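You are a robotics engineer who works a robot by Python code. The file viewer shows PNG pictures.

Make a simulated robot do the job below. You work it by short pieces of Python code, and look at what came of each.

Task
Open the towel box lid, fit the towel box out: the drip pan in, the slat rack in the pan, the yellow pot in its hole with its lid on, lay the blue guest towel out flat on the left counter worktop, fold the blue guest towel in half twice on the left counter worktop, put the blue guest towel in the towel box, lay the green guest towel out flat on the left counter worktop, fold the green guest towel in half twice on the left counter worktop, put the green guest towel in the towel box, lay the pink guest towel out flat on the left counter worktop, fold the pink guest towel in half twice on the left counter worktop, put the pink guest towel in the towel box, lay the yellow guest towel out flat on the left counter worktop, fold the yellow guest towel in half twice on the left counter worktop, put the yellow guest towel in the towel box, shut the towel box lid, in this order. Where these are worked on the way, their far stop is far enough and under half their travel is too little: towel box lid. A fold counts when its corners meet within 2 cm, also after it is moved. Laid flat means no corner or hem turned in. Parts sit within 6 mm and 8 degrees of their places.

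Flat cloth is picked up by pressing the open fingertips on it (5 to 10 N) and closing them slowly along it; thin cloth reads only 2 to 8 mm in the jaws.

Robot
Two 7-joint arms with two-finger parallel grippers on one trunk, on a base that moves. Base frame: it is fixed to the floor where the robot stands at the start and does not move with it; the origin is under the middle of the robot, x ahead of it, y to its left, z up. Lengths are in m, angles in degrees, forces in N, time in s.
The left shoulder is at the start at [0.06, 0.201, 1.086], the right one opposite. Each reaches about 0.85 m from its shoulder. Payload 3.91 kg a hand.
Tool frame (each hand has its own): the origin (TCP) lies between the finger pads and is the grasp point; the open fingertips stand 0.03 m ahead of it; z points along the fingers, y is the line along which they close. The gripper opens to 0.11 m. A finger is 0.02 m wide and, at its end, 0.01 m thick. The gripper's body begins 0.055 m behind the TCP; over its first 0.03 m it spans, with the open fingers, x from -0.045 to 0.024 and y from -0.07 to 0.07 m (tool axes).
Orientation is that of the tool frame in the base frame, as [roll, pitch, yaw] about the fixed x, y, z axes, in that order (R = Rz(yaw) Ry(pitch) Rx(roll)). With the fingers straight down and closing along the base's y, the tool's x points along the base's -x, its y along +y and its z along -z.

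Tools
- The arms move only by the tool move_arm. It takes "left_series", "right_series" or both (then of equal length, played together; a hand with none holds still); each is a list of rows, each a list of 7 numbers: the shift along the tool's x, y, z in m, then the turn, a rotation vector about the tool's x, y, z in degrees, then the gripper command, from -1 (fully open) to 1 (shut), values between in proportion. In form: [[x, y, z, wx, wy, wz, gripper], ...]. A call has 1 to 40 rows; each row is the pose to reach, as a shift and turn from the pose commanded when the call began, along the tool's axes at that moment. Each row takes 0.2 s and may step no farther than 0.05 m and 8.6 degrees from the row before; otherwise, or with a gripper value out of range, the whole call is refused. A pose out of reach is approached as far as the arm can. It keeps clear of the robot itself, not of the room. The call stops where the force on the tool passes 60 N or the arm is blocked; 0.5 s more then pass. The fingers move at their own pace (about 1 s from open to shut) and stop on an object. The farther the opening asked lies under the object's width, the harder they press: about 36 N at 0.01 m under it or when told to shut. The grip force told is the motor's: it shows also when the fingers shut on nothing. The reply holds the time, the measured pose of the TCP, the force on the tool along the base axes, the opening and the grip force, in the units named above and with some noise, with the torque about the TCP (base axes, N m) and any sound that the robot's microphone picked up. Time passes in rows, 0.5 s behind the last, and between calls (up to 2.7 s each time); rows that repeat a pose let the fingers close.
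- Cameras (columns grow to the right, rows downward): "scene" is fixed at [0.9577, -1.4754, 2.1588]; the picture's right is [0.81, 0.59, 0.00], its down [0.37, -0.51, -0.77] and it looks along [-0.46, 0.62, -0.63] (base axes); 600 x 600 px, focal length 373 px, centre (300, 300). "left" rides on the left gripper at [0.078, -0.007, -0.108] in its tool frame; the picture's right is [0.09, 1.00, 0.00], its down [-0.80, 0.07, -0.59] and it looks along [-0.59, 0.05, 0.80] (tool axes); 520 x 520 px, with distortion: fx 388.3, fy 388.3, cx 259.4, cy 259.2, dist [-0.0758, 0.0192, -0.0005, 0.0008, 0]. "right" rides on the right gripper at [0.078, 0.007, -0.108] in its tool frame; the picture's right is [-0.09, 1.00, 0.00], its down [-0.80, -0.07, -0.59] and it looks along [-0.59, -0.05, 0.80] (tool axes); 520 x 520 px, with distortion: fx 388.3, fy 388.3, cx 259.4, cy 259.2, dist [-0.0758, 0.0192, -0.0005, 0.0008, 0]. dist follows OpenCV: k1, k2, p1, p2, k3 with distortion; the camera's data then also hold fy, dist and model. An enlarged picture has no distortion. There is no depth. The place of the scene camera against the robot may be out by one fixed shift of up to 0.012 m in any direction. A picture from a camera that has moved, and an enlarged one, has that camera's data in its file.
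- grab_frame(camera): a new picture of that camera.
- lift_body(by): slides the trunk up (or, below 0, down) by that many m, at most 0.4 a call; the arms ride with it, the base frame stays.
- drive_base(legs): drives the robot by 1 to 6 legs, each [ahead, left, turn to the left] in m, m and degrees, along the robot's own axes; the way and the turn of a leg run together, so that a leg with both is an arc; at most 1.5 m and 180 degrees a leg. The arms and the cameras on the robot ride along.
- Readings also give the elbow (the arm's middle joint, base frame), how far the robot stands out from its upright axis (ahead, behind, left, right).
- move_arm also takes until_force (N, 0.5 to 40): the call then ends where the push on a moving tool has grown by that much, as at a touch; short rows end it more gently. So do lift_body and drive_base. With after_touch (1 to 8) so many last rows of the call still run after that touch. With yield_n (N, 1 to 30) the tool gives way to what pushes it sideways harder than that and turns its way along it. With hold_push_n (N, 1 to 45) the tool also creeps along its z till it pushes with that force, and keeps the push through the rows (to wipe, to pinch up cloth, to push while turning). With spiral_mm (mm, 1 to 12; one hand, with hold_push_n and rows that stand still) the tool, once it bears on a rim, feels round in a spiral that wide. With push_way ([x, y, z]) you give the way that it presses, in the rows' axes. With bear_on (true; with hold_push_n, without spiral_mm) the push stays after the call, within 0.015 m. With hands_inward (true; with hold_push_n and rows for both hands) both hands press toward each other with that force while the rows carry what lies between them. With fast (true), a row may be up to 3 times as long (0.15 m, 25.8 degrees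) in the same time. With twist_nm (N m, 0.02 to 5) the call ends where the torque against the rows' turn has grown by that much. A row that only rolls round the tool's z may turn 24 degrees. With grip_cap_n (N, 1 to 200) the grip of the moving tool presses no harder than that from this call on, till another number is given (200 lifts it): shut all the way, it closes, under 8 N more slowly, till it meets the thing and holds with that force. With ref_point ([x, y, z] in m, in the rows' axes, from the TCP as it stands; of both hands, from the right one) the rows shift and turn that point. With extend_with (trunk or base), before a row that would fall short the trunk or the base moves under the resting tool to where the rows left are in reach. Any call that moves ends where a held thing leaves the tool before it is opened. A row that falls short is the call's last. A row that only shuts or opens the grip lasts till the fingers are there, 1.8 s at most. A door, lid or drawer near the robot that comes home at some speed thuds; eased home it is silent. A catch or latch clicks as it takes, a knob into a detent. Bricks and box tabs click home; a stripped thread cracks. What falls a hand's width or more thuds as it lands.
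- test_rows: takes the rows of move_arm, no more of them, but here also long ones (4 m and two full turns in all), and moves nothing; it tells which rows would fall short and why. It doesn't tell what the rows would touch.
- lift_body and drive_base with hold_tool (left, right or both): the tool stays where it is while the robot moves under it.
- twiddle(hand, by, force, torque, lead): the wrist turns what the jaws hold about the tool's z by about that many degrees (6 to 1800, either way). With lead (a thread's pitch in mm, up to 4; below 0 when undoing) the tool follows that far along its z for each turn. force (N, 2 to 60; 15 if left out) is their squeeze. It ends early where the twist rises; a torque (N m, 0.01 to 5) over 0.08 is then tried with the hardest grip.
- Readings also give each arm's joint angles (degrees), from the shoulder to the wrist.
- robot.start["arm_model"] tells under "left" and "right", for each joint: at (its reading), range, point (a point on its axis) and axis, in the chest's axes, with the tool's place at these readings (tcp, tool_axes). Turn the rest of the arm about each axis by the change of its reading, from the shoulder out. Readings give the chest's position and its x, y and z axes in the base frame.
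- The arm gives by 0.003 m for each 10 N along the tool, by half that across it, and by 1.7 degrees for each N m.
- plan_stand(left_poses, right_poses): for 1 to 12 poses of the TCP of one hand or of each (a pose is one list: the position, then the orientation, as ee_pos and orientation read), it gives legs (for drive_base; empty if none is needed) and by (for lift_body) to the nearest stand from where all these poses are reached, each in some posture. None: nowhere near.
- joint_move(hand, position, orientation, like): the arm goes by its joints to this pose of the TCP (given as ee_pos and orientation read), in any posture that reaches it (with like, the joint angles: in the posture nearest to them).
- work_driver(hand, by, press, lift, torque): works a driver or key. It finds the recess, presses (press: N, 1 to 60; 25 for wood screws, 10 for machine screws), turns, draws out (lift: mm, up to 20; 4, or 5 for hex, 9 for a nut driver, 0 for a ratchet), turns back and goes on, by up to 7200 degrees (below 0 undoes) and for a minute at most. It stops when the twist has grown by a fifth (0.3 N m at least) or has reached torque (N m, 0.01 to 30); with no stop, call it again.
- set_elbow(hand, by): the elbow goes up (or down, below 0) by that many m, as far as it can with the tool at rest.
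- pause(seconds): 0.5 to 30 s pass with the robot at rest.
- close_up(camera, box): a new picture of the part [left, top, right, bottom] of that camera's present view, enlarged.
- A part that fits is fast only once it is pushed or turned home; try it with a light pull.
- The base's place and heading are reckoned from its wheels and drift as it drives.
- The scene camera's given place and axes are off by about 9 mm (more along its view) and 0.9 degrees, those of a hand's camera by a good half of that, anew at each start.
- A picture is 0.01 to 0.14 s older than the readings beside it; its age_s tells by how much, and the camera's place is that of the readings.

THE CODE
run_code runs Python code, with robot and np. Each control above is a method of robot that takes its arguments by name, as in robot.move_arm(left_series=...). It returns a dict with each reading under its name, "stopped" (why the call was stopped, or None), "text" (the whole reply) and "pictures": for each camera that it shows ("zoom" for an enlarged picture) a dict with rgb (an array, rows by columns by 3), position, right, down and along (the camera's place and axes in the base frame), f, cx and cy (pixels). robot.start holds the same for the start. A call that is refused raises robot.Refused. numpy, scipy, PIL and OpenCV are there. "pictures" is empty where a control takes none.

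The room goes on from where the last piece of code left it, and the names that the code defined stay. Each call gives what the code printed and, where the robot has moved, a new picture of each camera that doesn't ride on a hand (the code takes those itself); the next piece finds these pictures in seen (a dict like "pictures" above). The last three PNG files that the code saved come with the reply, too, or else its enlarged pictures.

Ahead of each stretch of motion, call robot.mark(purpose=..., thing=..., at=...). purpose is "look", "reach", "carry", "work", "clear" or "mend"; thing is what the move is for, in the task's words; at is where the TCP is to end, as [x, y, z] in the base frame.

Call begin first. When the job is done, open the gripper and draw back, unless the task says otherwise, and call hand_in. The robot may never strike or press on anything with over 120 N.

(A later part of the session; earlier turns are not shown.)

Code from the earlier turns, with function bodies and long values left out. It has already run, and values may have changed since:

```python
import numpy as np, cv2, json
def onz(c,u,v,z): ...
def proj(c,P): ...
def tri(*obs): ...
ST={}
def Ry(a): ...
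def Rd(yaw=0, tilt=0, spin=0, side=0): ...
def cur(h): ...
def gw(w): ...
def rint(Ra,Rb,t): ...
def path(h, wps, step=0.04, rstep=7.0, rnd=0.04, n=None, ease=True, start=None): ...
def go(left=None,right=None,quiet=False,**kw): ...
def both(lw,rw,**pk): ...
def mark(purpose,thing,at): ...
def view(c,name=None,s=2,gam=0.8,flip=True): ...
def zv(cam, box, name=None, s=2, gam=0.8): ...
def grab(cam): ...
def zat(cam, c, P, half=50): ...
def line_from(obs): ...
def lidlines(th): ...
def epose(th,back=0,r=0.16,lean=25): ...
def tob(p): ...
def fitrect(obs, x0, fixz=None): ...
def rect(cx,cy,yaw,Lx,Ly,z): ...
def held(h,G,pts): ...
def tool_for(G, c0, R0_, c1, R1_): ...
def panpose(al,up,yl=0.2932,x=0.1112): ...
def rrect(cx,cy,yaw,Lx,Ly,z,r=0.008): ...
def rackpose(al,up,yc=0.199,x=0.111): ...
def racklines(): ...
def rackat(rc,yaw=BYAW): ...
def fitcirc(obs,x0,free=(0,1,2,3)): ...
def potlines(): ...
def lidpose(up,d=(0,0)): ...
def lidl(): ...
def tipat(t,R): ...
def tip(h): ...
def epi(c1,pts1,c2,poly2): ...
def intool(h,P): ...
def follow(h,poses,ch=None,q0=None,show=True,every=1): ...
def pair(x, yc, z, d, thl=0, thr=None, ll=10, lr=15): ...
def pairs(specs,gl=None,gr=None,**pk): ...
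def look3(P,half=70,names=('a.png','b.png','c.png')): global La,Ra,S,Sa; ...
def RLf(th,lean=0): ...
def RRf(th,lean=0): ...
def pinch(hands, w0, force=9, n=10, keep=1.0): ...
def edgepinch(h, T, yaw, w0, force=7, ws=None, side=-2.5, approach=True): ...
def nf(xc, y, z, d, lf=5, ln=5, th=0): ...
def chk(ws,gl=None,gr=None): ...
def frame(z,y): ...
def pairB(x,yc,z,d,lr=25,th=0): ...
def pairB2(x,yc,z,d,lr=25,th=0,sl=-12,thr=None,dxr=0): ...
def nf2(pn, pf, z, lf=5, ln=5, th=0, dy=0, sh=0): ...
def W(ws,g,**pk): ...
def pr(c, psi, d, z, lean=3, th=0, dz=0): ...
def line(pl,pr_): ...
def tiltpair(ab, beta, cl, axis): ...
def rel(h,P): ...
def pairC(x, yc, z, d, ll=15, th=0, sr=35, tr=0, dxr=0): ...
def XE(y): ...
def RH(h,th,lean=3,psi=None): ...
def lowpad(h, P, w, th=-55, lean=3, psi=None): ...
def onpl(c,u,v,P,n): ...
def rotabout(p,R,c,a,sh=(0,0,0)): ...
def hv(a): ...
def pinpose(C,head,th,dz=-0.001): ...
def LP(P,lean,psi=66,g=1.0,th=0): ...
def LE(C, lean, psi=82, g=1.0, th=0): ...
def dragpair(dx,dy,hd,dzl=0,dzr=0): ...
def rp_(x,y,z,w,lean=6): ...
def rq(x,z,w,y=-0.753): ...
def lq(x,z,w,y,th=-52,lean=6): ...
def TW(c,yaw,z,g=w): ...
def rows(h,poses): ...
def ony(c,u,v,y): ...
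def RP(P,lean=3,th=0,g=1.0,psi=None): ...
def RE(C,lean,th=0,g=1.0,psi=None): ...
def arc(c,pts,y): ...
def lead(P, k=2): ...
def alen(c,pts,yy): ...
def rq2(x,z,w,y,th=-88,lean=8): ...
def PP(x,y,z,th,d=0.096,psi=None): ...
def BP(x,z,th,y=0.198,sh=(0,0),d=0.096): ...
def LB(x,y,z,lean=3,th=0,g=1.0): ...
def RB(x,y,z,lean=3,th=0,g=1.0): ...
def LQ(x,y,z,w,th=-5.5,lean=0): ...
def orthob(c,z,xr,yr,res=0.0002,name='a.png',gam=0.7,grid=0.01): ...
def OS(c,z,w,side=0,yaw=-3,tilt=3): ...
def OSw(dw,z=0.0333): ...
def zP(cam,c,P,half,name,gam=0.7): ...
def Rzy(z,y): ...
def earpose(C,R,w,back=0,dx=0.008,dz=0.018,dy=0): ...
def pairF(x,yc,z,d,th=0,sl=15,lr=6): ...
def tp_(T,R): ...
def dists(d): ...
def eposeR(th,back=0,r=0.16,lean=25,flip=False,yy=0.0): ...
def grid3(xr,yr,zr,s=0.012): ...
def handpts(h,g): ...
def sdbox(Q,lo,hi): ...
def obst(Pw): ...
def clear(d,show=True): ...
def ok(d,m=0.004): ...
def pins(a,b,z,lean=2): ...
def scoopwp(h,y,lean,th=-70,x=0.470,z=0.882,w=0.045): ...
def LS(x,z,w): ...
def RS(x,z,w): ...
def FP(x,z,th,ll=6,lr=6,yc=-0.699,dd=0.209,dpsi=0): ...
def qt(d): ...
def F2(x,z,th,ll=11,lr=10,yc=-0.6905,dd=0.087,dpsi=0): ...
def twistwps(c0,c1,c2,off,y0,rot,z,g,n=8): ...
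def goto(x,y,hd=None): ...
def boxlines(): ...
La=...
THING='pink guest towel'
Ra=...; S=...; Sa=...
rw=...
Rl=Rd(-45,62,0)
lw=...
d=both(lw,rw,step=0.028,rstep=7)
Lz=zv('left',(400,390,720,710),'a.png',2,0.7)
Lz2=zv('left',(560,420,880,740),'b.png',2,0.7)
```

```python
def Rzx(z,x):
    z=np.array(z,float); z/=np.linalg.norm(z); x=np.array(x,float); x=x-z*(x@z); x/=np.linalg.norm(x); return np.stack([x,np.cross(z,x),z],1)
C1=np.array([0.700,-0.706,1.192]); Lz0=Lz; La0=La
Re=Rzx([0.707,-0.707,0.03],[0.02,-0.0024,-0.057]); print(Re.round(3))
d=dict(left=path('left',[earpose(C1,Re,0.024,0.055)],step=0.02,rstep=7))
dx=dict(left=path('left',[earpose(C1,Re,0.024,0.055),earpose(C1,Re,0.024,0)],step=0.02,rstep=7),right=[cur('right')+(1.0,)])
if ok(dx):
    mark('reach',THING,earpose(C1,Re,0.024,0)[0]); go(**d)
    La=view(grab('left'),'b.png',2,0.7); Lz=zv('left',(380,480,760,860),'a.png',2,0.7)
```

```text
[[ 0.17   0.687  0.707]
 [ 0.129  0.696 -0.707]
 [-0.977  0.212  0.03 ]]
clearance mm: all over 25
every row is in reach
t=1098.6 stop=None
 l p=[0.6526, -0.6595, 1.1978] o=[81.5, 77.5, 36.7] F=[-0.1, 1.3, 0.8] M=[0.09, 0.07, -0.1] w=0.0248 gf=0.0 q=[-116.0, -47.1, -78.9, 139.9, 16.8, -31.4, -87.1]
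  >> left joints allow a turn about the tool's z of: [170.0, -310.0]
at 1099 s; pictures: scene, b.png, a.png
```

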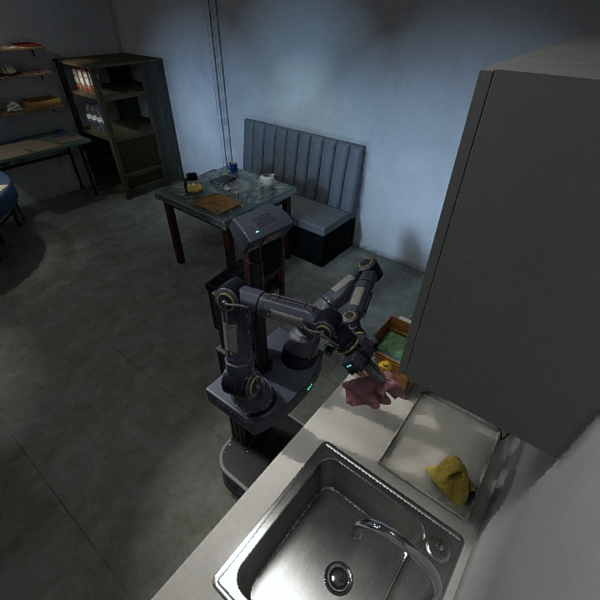

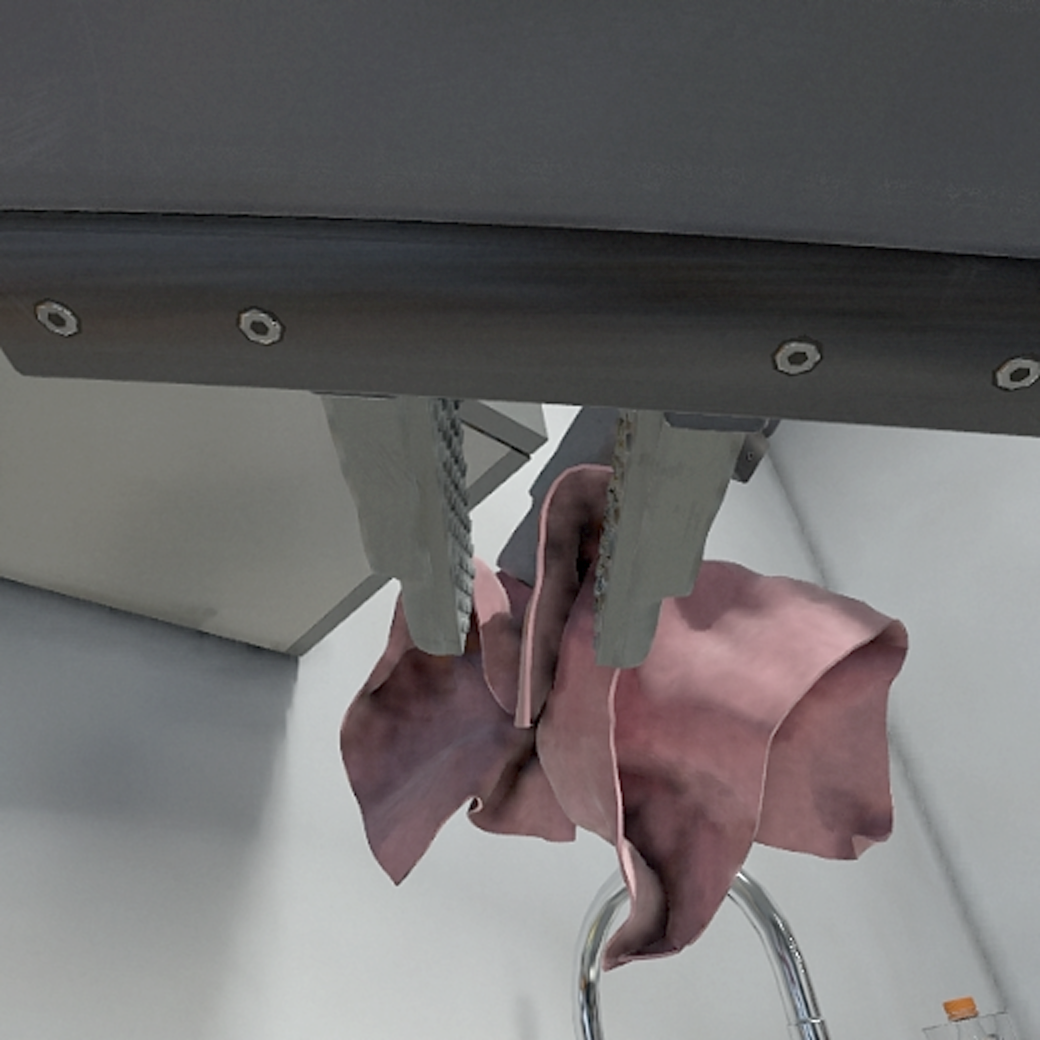

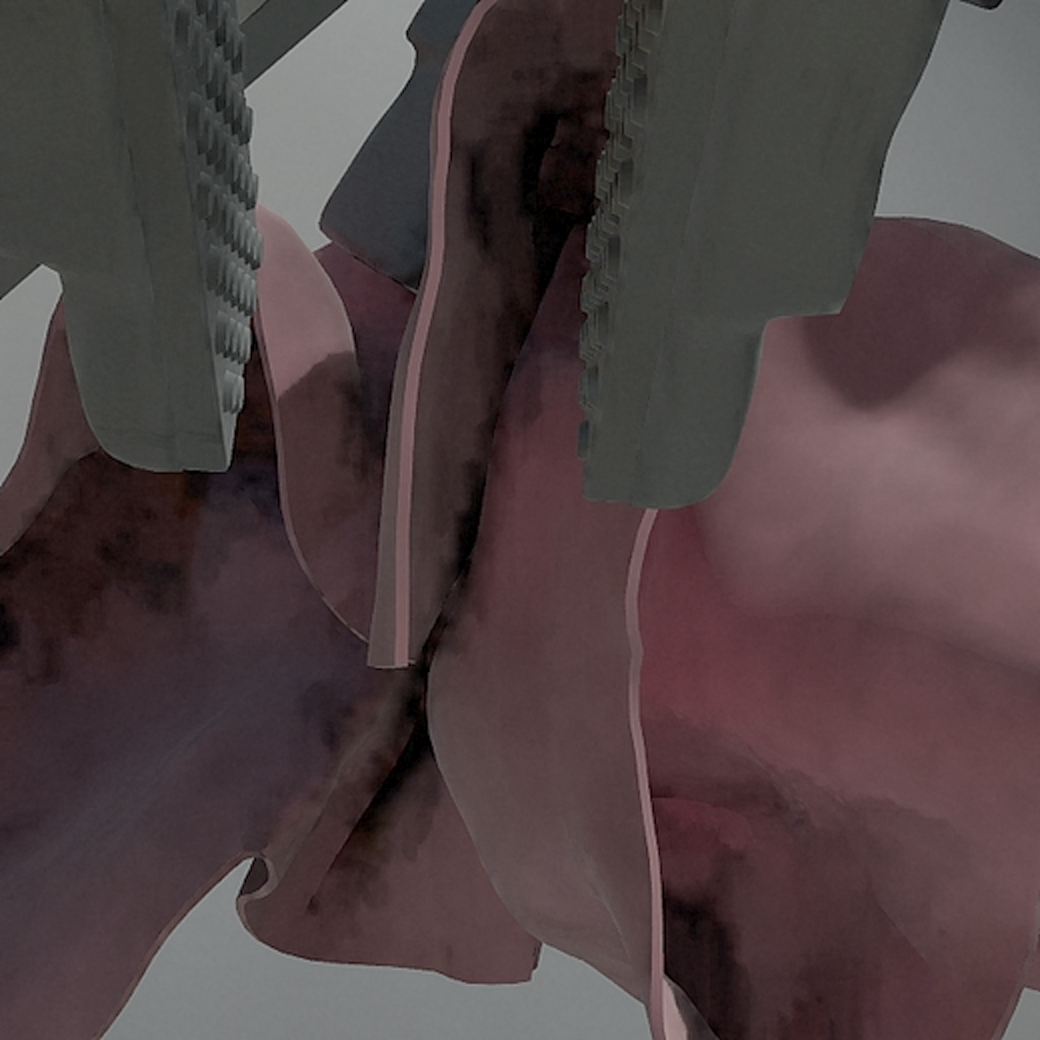

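```python
C1,e=tri((Lz0,517,572),(Lz,401,666)); print(C1,e,rel('left',C1))
C2,e=tri((Lz0,592,977),(La,606,968)); print('c2',C2,e)
print('c3',tri((Lz2,660,745),(La,853,836)))
o=epi(La0,[(607,408),(598,430),(587,470),(572,505),(565,540)],La,[(585,466),(555,480),(543,520),(535,600),(528,650),(527,726)])
for p_ in o: print(rel('left',p_))
print('2nd hem',rel('left',tri((Lz0,497,545),(Lz,368,665))[0]))
o=epi(Ra,[(507,905),(497,970),(484,1036)],La,[(618,668),(610,700),(613,760),(620,830)])
for p_ in o: print(rel('left',p_))
```

```text
[ 0.7035 -0.7084  1.1922] [0.0006, 0.0006] [ 8.  -0.3 40.4]
c2 [ 0.7281 -0.7534  1.1437] [0.0, 0.0]
c3 (array([ 0.6733, -0.8071,  1.1667]), [0.0001, 0.0001])
(607, 408) [552. 491.] [ 0.6786 -0.7029  1.2473] [0.0, 0.0]
(598, 430) [547. 506.] [ 0.6762 -0.6964  1.2373] [0.0, 0.0]
(587, 470) [548. 505.] [ 0.6609 -0.676   1.2175] [0.0, 0.0]
(572, 505) [533. 616.] [ 0.6878 -0.698   1.2121] [0.0, 0.0]
(565, 540) [542. 528.] [ 0.6465 -0.6538  1.1922] [0.0, 0.0]
[-49.4  -1.7  20.6]
[-39.3  -1.   14. ]
[-20.   -1.5 -11.9]
[-12.8   0.4  22.6]
[  5.2  -1.4 -38.5]
2nd hem [ 5.2  3.  48. ]
(507, 905) [618. 668.] [ 0.711  -0.7592  1.2287] [0.0044, 0.0044]
(497, 970) [618. 668.] [ 0.7059 -0.7554  1.2226] [0.0009, 0.0009]
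(484, 1036) [610. 708.] [ 0.7082 -0.7511  1.2088] [0.0, 0.0]
[-32.9 -22.7  82.7]
[-27.4 -24.8  76.2]
[-12.9 -23.2  74.3]
at 1099 s; pictures: none, as the robot has not moved
```

```python
Re2=Re@Ry(-14); print(Re2[:,2])
P1=path('left',[earpose(C1,Re2,0.022,0.025),earpose(C1,Re2,0.02,0,0.0075,0.019)],step=0.012,rstep=5)
if ok(dict(left=P1,right=[cur('right')+(1.0,)])):
    go(left=P1)
    La=view(grab('left'),'b.png',2,0.7); Lz=zv('left',(380,440,700,760),'a.png',2,0.7)
    print(rel('left',C1), proj(Lz,C1))
```

```text
[ 0.6446 -0.717   0.2654]
clearance mm: all over 25
left hand would fall short: row 6, 7 (row 6: joint 1 at its end (1 is at the shoulder); short by 0.006 m and 0.0 degrees; another posture of the arm reaches the last pose; with extend_with the robot looks for a place from which the rows are in reach)
at 1099 s; pictures: scene
```

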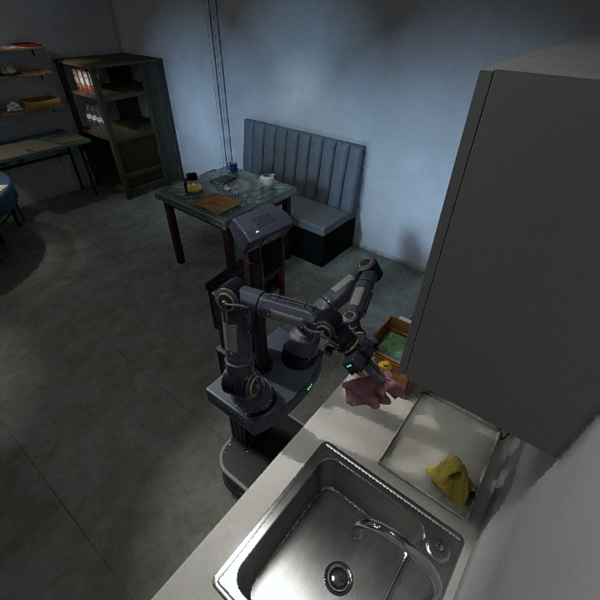

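```python
Re2=Re@Ry(-6)
P1=path('left',[earpose(C1,Re2,0.022,0.025),earpose(C1,Re2,0.02,0,0.0085,0.018)],step=0.012,rstep=5)
if ok(dict(left=P1,right=[cur('right')+(1.0,)])):
    go(left=P1)
    La=view(grab('left'),'b.png',2,0.7); Lz=zv('left',(380,440,700,760),'a.png',2,0.7)
    print(rel('left',C1), proj(Lz,C1))
```

```text
clearance mm: all over 25
left hand would fall short: row 6, 7 (row 6: joint 1 at its end (1 is at the shoulder); short by 0.007 m and 0.0 degrees; another posture of the arm reaches the last pose; with extend_with the robot looks for a place from which the rows are in reach)
at 1099 s; pictures: scene
```

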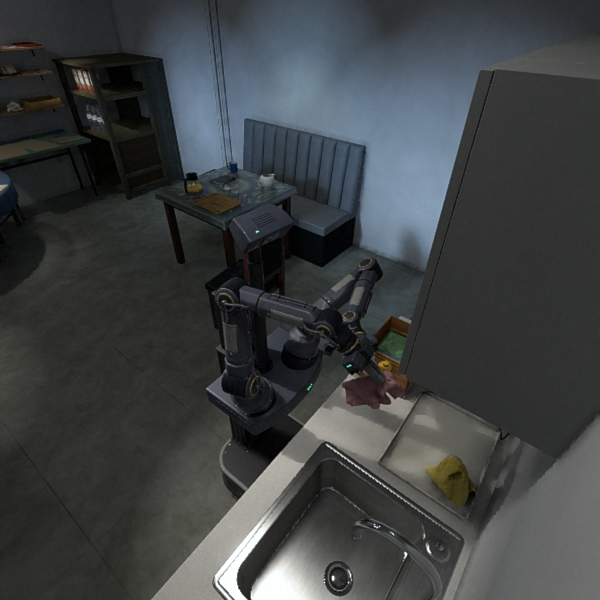

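```python
print(ST['left_elbow'],ST['left_joint angles'])
Re2=Re@Ry(-12)
pr0,Rr0=cur('right')
for sh in (0.03,0.055):
    S_=-sh*np.array([0.707,-0.707,0])+np.array([0,0,0.012])
    lw=[earpose(C1+S_,Re2,0.02,0,0.0085,0.018)]
    lw2=lw+[tp_(C1+S_+[0.012,0.005,0.035],Rd(-48,55))+(1.0,),tp_([0.70,-0.655,1.27],Rd(-60,20))+(1.0,),tp_([0.68,-0.64,1.29],Rd(-88,5))+(1.0,)]
    rw=[(pr0+S_,Rr0,1.0)]
    print(sh,qt(both(lw,rw,step=0.012)))
    print(sh,qt(dict(left=path('left',lw2,step=0.025))))
```

```text
[0.428, -0.215, 1.226] [-116.0, -47.1, -78.9, 139.9, 16.8, -31.4, -87.1]
0.03 every row is in reach
0.03 every row is in reach
0.055 every row is in reach
0.055 every row is in reach
at 1099 s; pictures: scene
```

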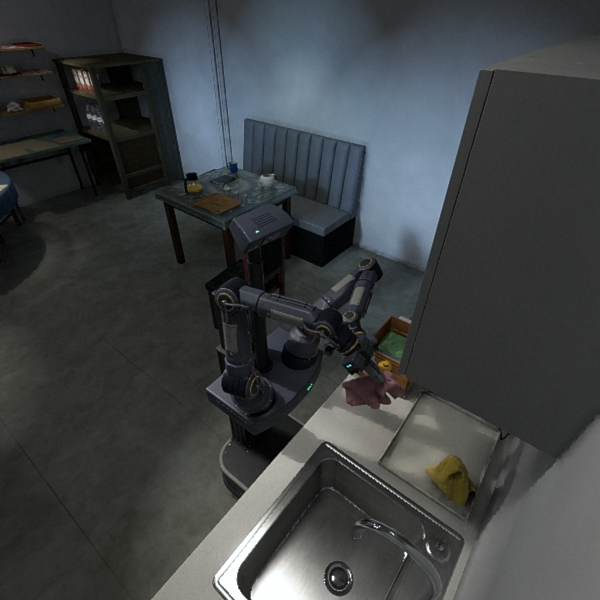

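```python
S_=-0.03*np.array([0.707,-0.707,0])+np.array([0,0,0.012])
d=both([earpose(C1+S_,Re2,0.021,0,0.0085,0.018)],[(pr0+S_,Rr0,1.0)],step=0.005,rstep=2.5)
print(len(d['left']))
if ok(d):
    go(**d)
    La=view(grab('left'),'b.png',2,0.7); Lz=zv('left',(380,440,700,760),'a.png',2,0.7)
    C1b=C1+S_; print(rel('left',C1b), proj(Lz,C1b))
```

```text
8
clearance mm: all over 25
every row is in reach
t=1101.5 stop=None
 l p=[0.673, -0.6776, 1.2091] o=[42.0, 71.7, -3.9] F=[-0.2, 1.2, 0.7] M=[0.11, 0.06, -0.1] w=0.0220 gf=0.0 q=[-125.6, -63.5, -86.2, 136.5, -0.5, -36.1, -89.4]
 r p=[0.6959, -0.744, 1.3056] o=[179.9, 49.8, -170.2] F=[0.8, 0.7, -0.3] M=[-0.07, 0.1, -0.04] w=0.0040 gf=36.2 q=[-109.6, 31.6, -93.0, 92.8, 9.1, 44.7, 4.2]
  >> left joints allow a turn about the tool's z of: [130.0, -290.0] | right joints allow a turn about the tool's z of: [50.0, -210.0]
[  7.8  -1.3 -18.1] [512.1793 534.3149]
at 1102 s; pictures: scene, b.png, a.png
```

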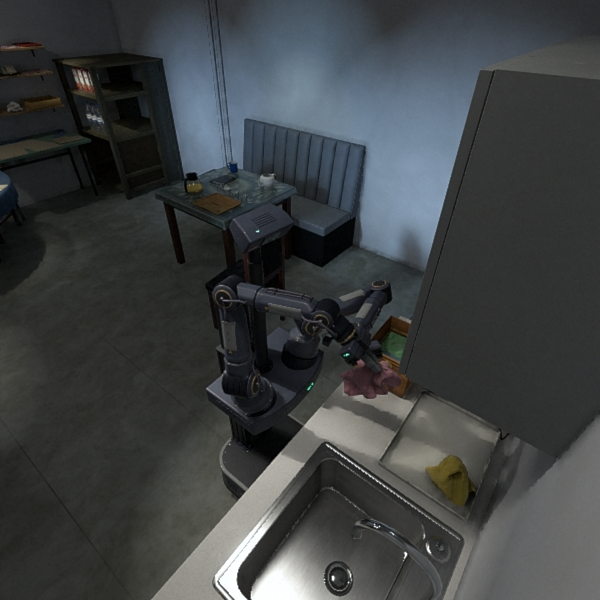

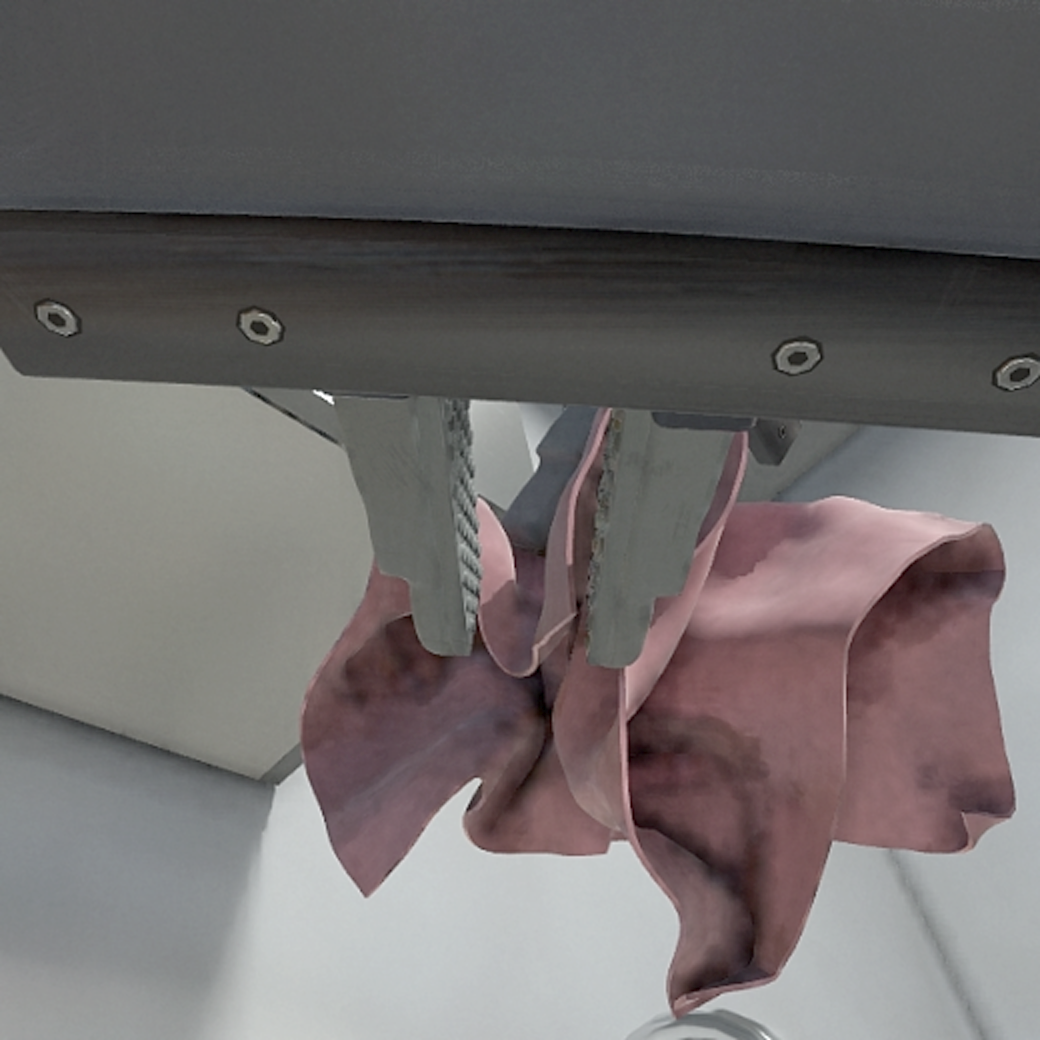

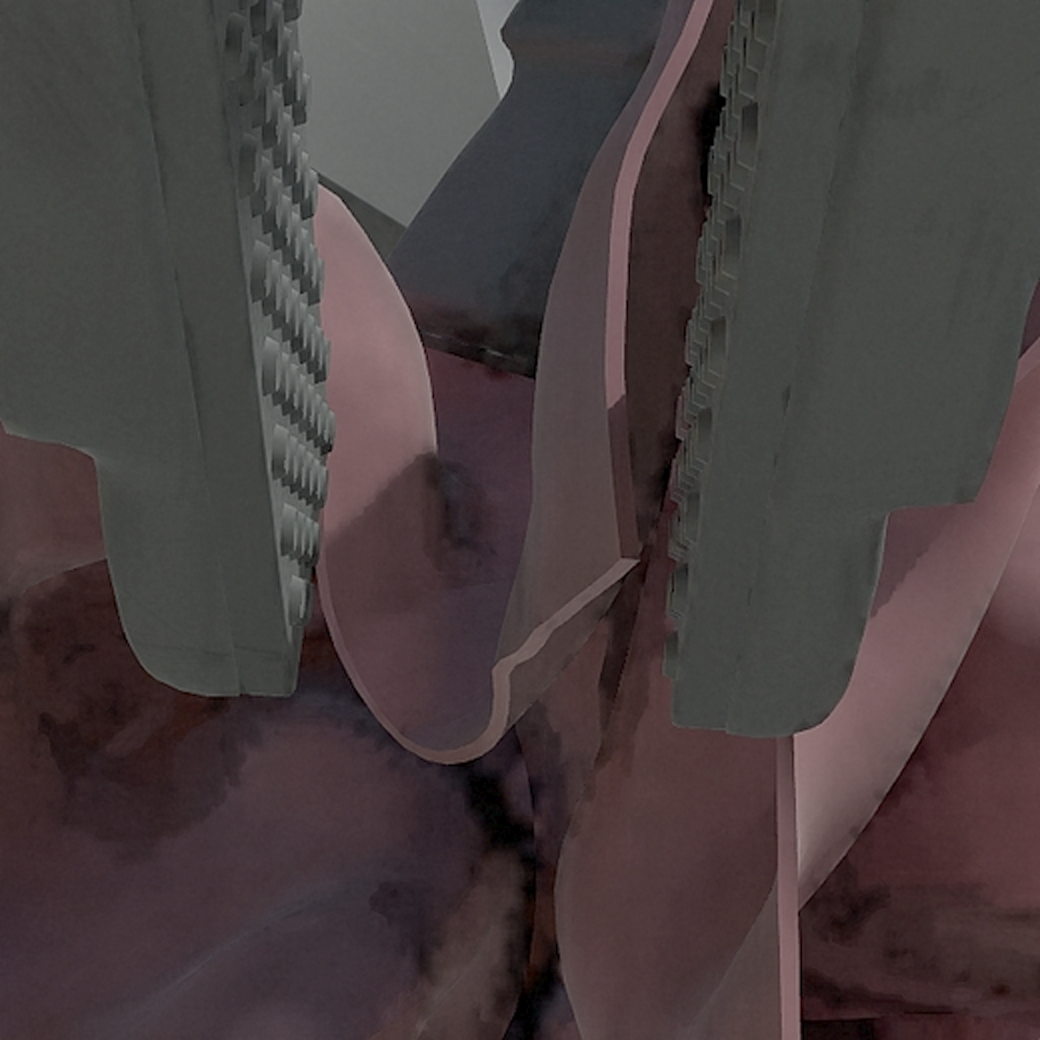

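```python
p,R=cur('left')
go(left=[(p,R,gw(0.01))]+[(p,R,1.0)]*3)
La=view(grab('left'),'b.png',2,0.7); Lz=zv('left',(380,440,700,760),'a.png',2,0.7)
print(np.linalg.norm(tip('left')-tip('right')),tip('left'),tip('right'))
```

```text
t=1103.5 stop=None
 l p=[0.6727, -0.6776, 1.2089] o=[41.7, 71.8, -4.2] F=[-0.1, 1.3, 0.7] M=[0.1, 0.06, -0.1] w=0.0018 gf=36.2 q=[-125.7, -63.5, -86.2, 136.6, -0.5, -36.2, -89.3]
  >> left joints allow a turn about the tool's z of: [130.0, -290.0]
0.0855779106165094 [ 0.6925 -0.6991  1.2159] [ 0.7188 -0.7397  1.2864]
at 1104 s; pictures: scene, b.png, a.png
```

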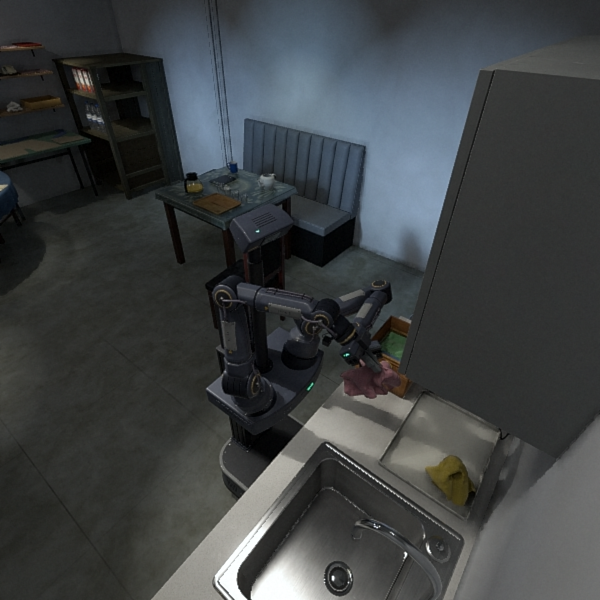

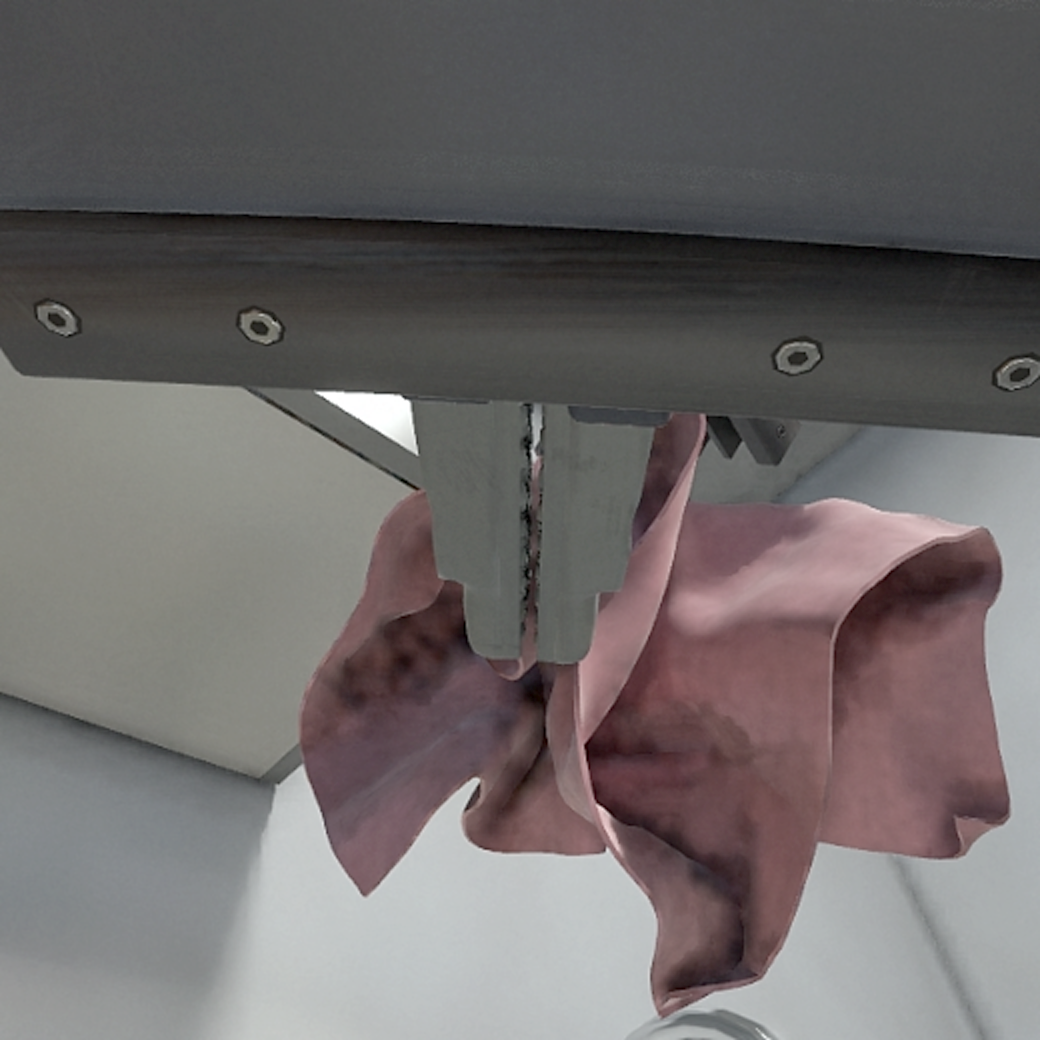

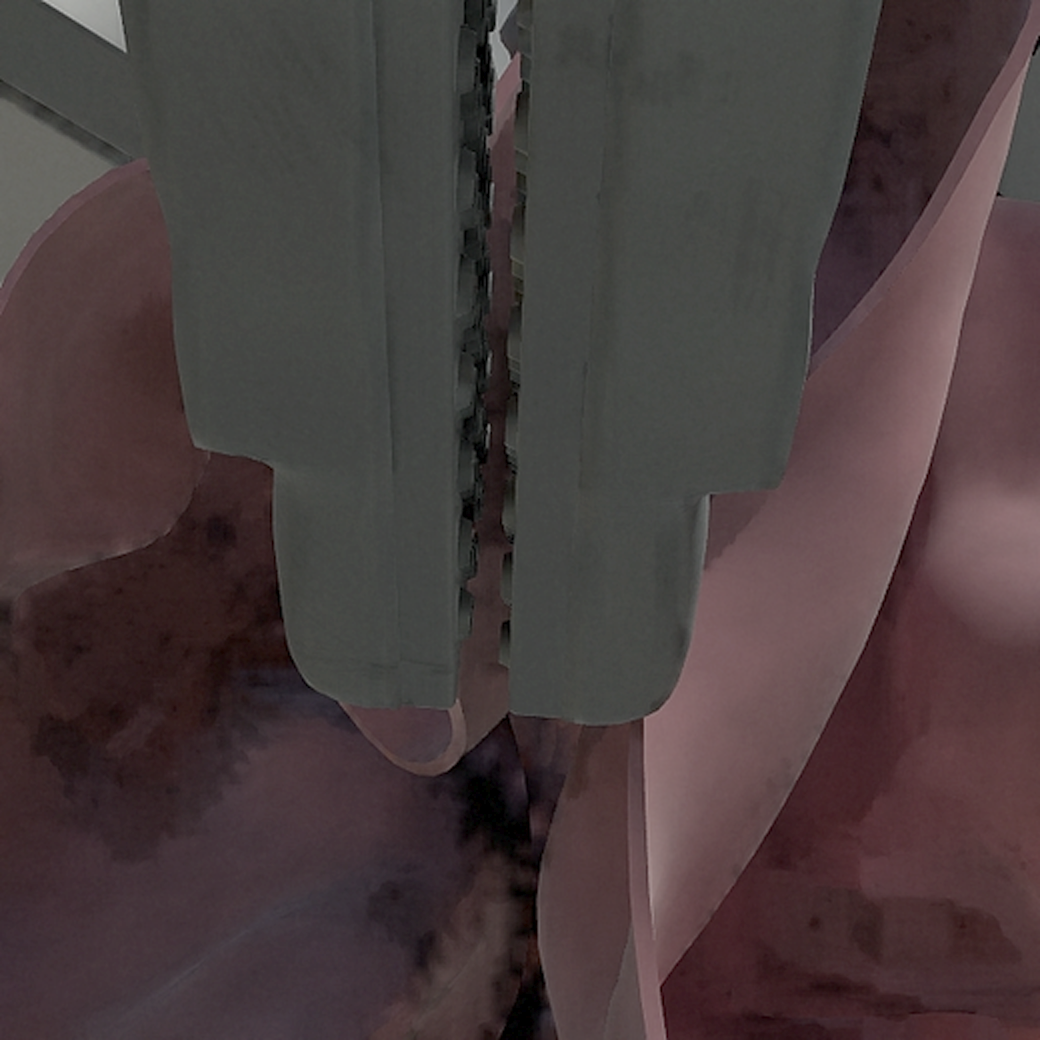

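```python
pr0,Rr0=cur('right')
d1=both([tp_([0.69,-0.686,1.25],Rd(-48,60))+(1.0,),tp_([0.692,-0.676,1.282],Rd(-55,28))+(1.0,)],[tp_([0.726,-0.744,1.272],Rd(14,54))+(1.0,),tp_([0.728,-0.745,1.248],Rd(18,58))+(1.0,)],step=0.015,rstep=7)
print(dists(d1))
sl,sr=d1['left'][-1],d1['right'][-1]
g=gw(0.035)
hl=[sl]*4; hr=[sr[:2]+(g,)]*4
lw=[tp_([0.69,-0.66,1.29],Rd(-70,16))+(1.0,),tp_([0.68,-0.64,1.29],Rd(-88,5))+(1.0,)]
rw=[tp_([0.675,-0.785,1.262],Rd(22,58))+(g,),tp_([0.62,-0.825,1.21],Rd(35,60))+(gw(0.03),),tp_([0.60,-0.815,1.12],Rd(48,64))+(gw(0.026),)]
PR=path('right',rw,step=0.028,start=hr[-1]); PL=path('left',lw,n=len(PR),start=sl)
d={'left':d1['left']+hl+PL,'right':d1['right']+hr+PR}
print(len(d['left']))
if ok(d):
    mark('carry',THING,PL[-1][0]); go(**d)
    look3([0.68,-0.67,1.15],65)
    print(ST['left_elbow'],ST['right_elbow'])
```

```text
[0.082, 0.078, 0.074, 0.072, 0.07, 0.069, 0.069, 0.069, 0.071, 0.074, 0.078, 0.083, 0.085]
28
clearance mm: lr hand-hand 13 (row 9)
every row is in reach
t=1111.2 stop=None
 l p=[0.681, -0.6374, 1.3195] o=[-179.9, 5.0, 92.2] F=[-0.2, 0.2, 0.5] M=[-0.01, -0.04, 0.05] w=0.0018 gf=35.8 q=[-42.8, 26.1, -16.8, 51.6, -6.6, 109.8, -60.4]
 r p=[0.5824, -0.8361, 1.1327] o=[179.6, 64.1, -132.6] F=[1.0, 0.8, -1.1] M=[0.04, -0.01, 0.0] w=0.0259 gf=0.1 q=[-113.0, 26.5, -132.9, 139.9, 79.6, 60.8, -121.8]
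  >> left joints allow a turn about the tool's z of: [120.0, -250.0] | right joints allow a turn about the tool's z of: [290.0, -50.0]
[0.419, -0.494, 1.407] [0.236, -0.873, 1.419]
at 1113 s; pictures: scene, a.png, b.png, c.png
```

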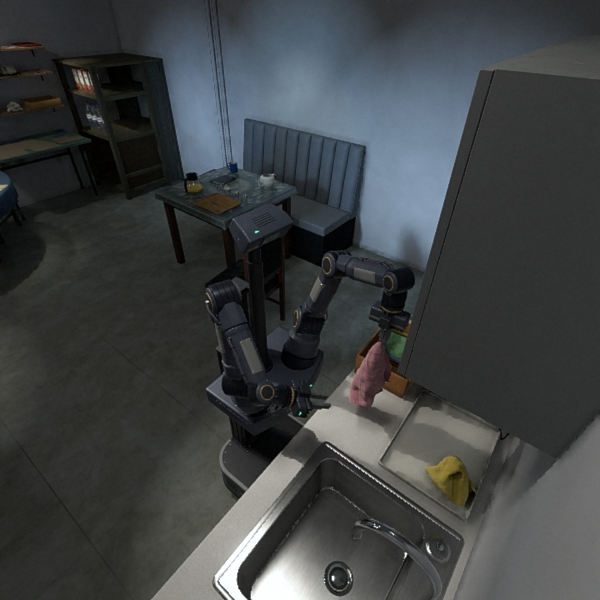

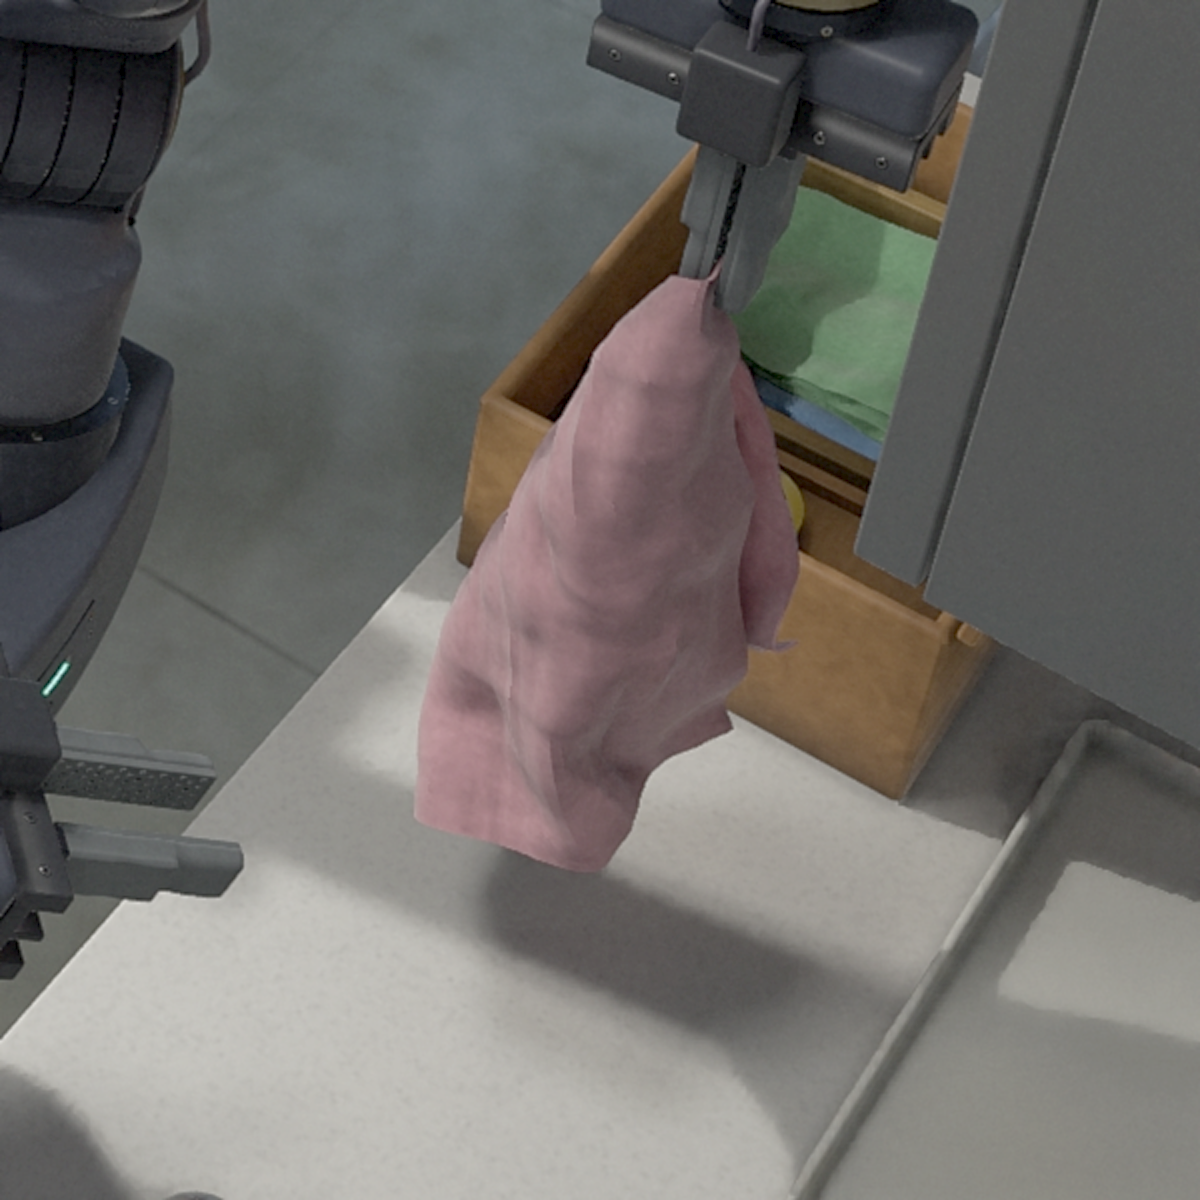

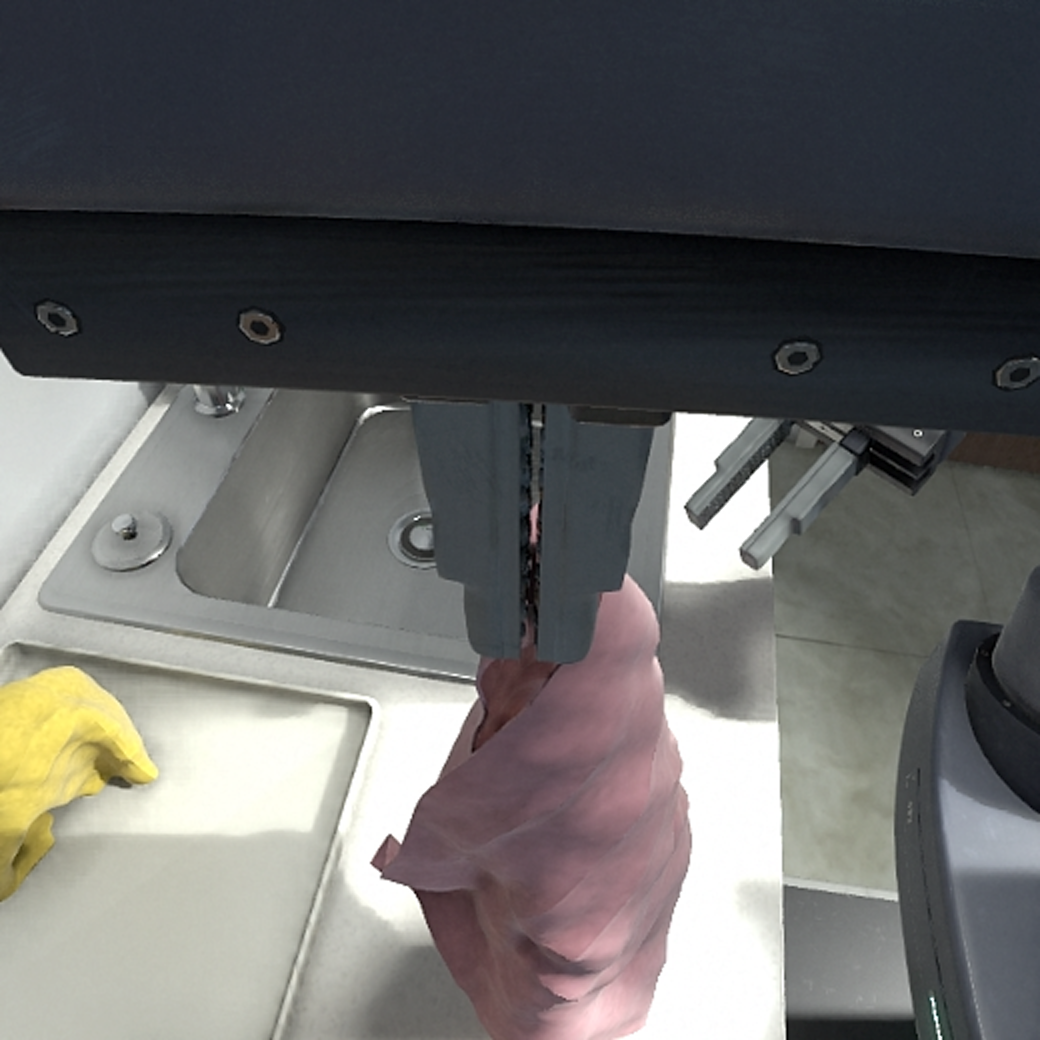

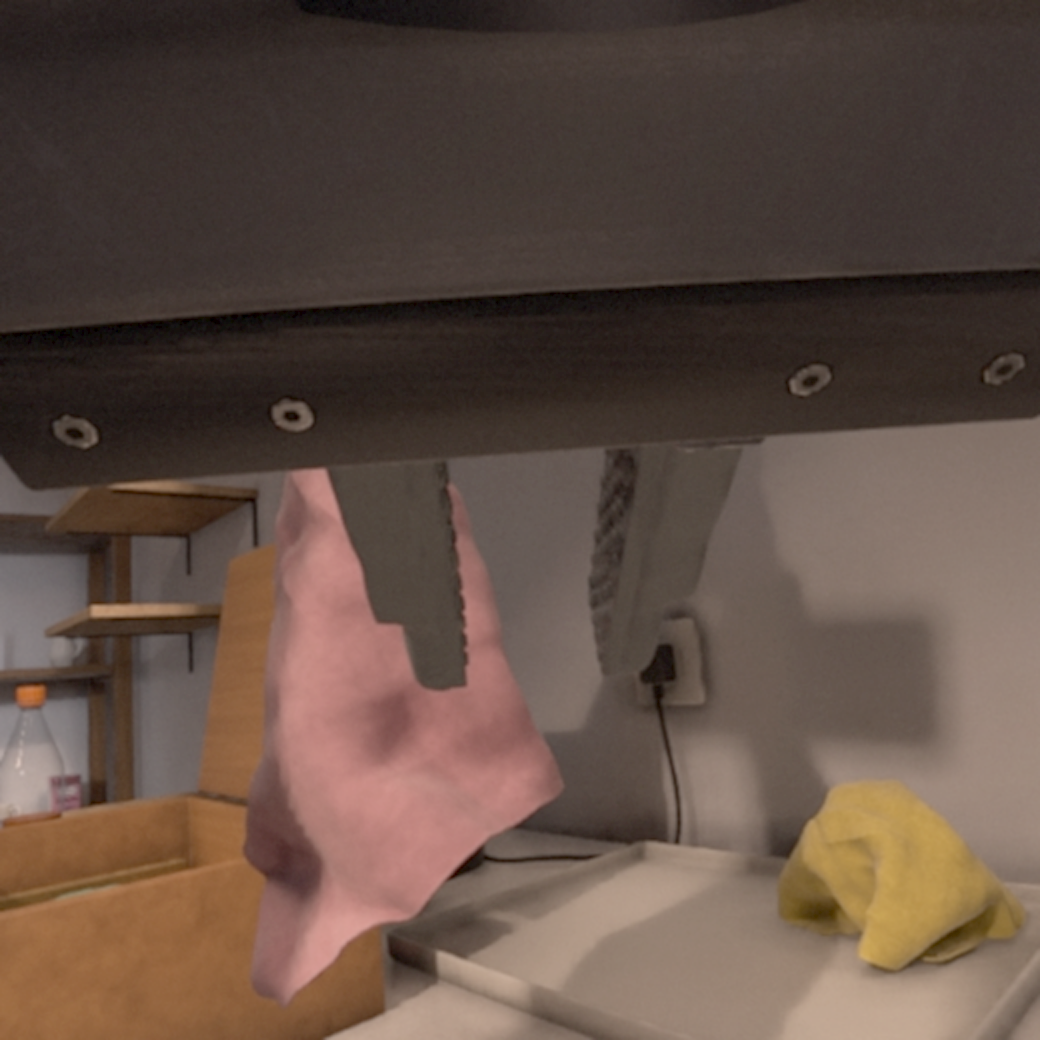

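```python
Lz=zv('left',(330,740,590,1000),'a.png',2,0.7)
Sz=view(zat('scene',S,[0.71,-0.64,1.11],22),'b.png',2,0.6,flip=False)
print('c2',tri((La,389,835),(Sa,795,642)),tri((La,373,863),(Sa,783,651)),tri((La,400,845),(Sa,765,647)))
print('c4',tri((Ra,563,787),(Sa,732,728)))
print('c3',tri((Ra,286,1003),(Sa,604,870)),tri((Ra,253,985),(Sa,560,868)))
```

```text
c2 (array([ 0.7364, -0.6394,  1.1387]), [0.0073, 0.0073]) (array([ 0.737 , -0.6339,  1.1267]), [0.0019, 0.0019]) (array([ 0.7298, -0.64  ,  1.1305]), [0.0038, 0.0038])
c4 (array([ 0.7423, -0.6605,  1.0712]), [0.0249, 0.0249])
c3 (array([ 0.6707, -0.6169,  0.9635]), [0.0299, 0.0299]) (array([ 0.654 , -0.634 ,  0.9787]), [0.0352, 0.0352])
at 1115 s; pictures: a.png, b.png
```

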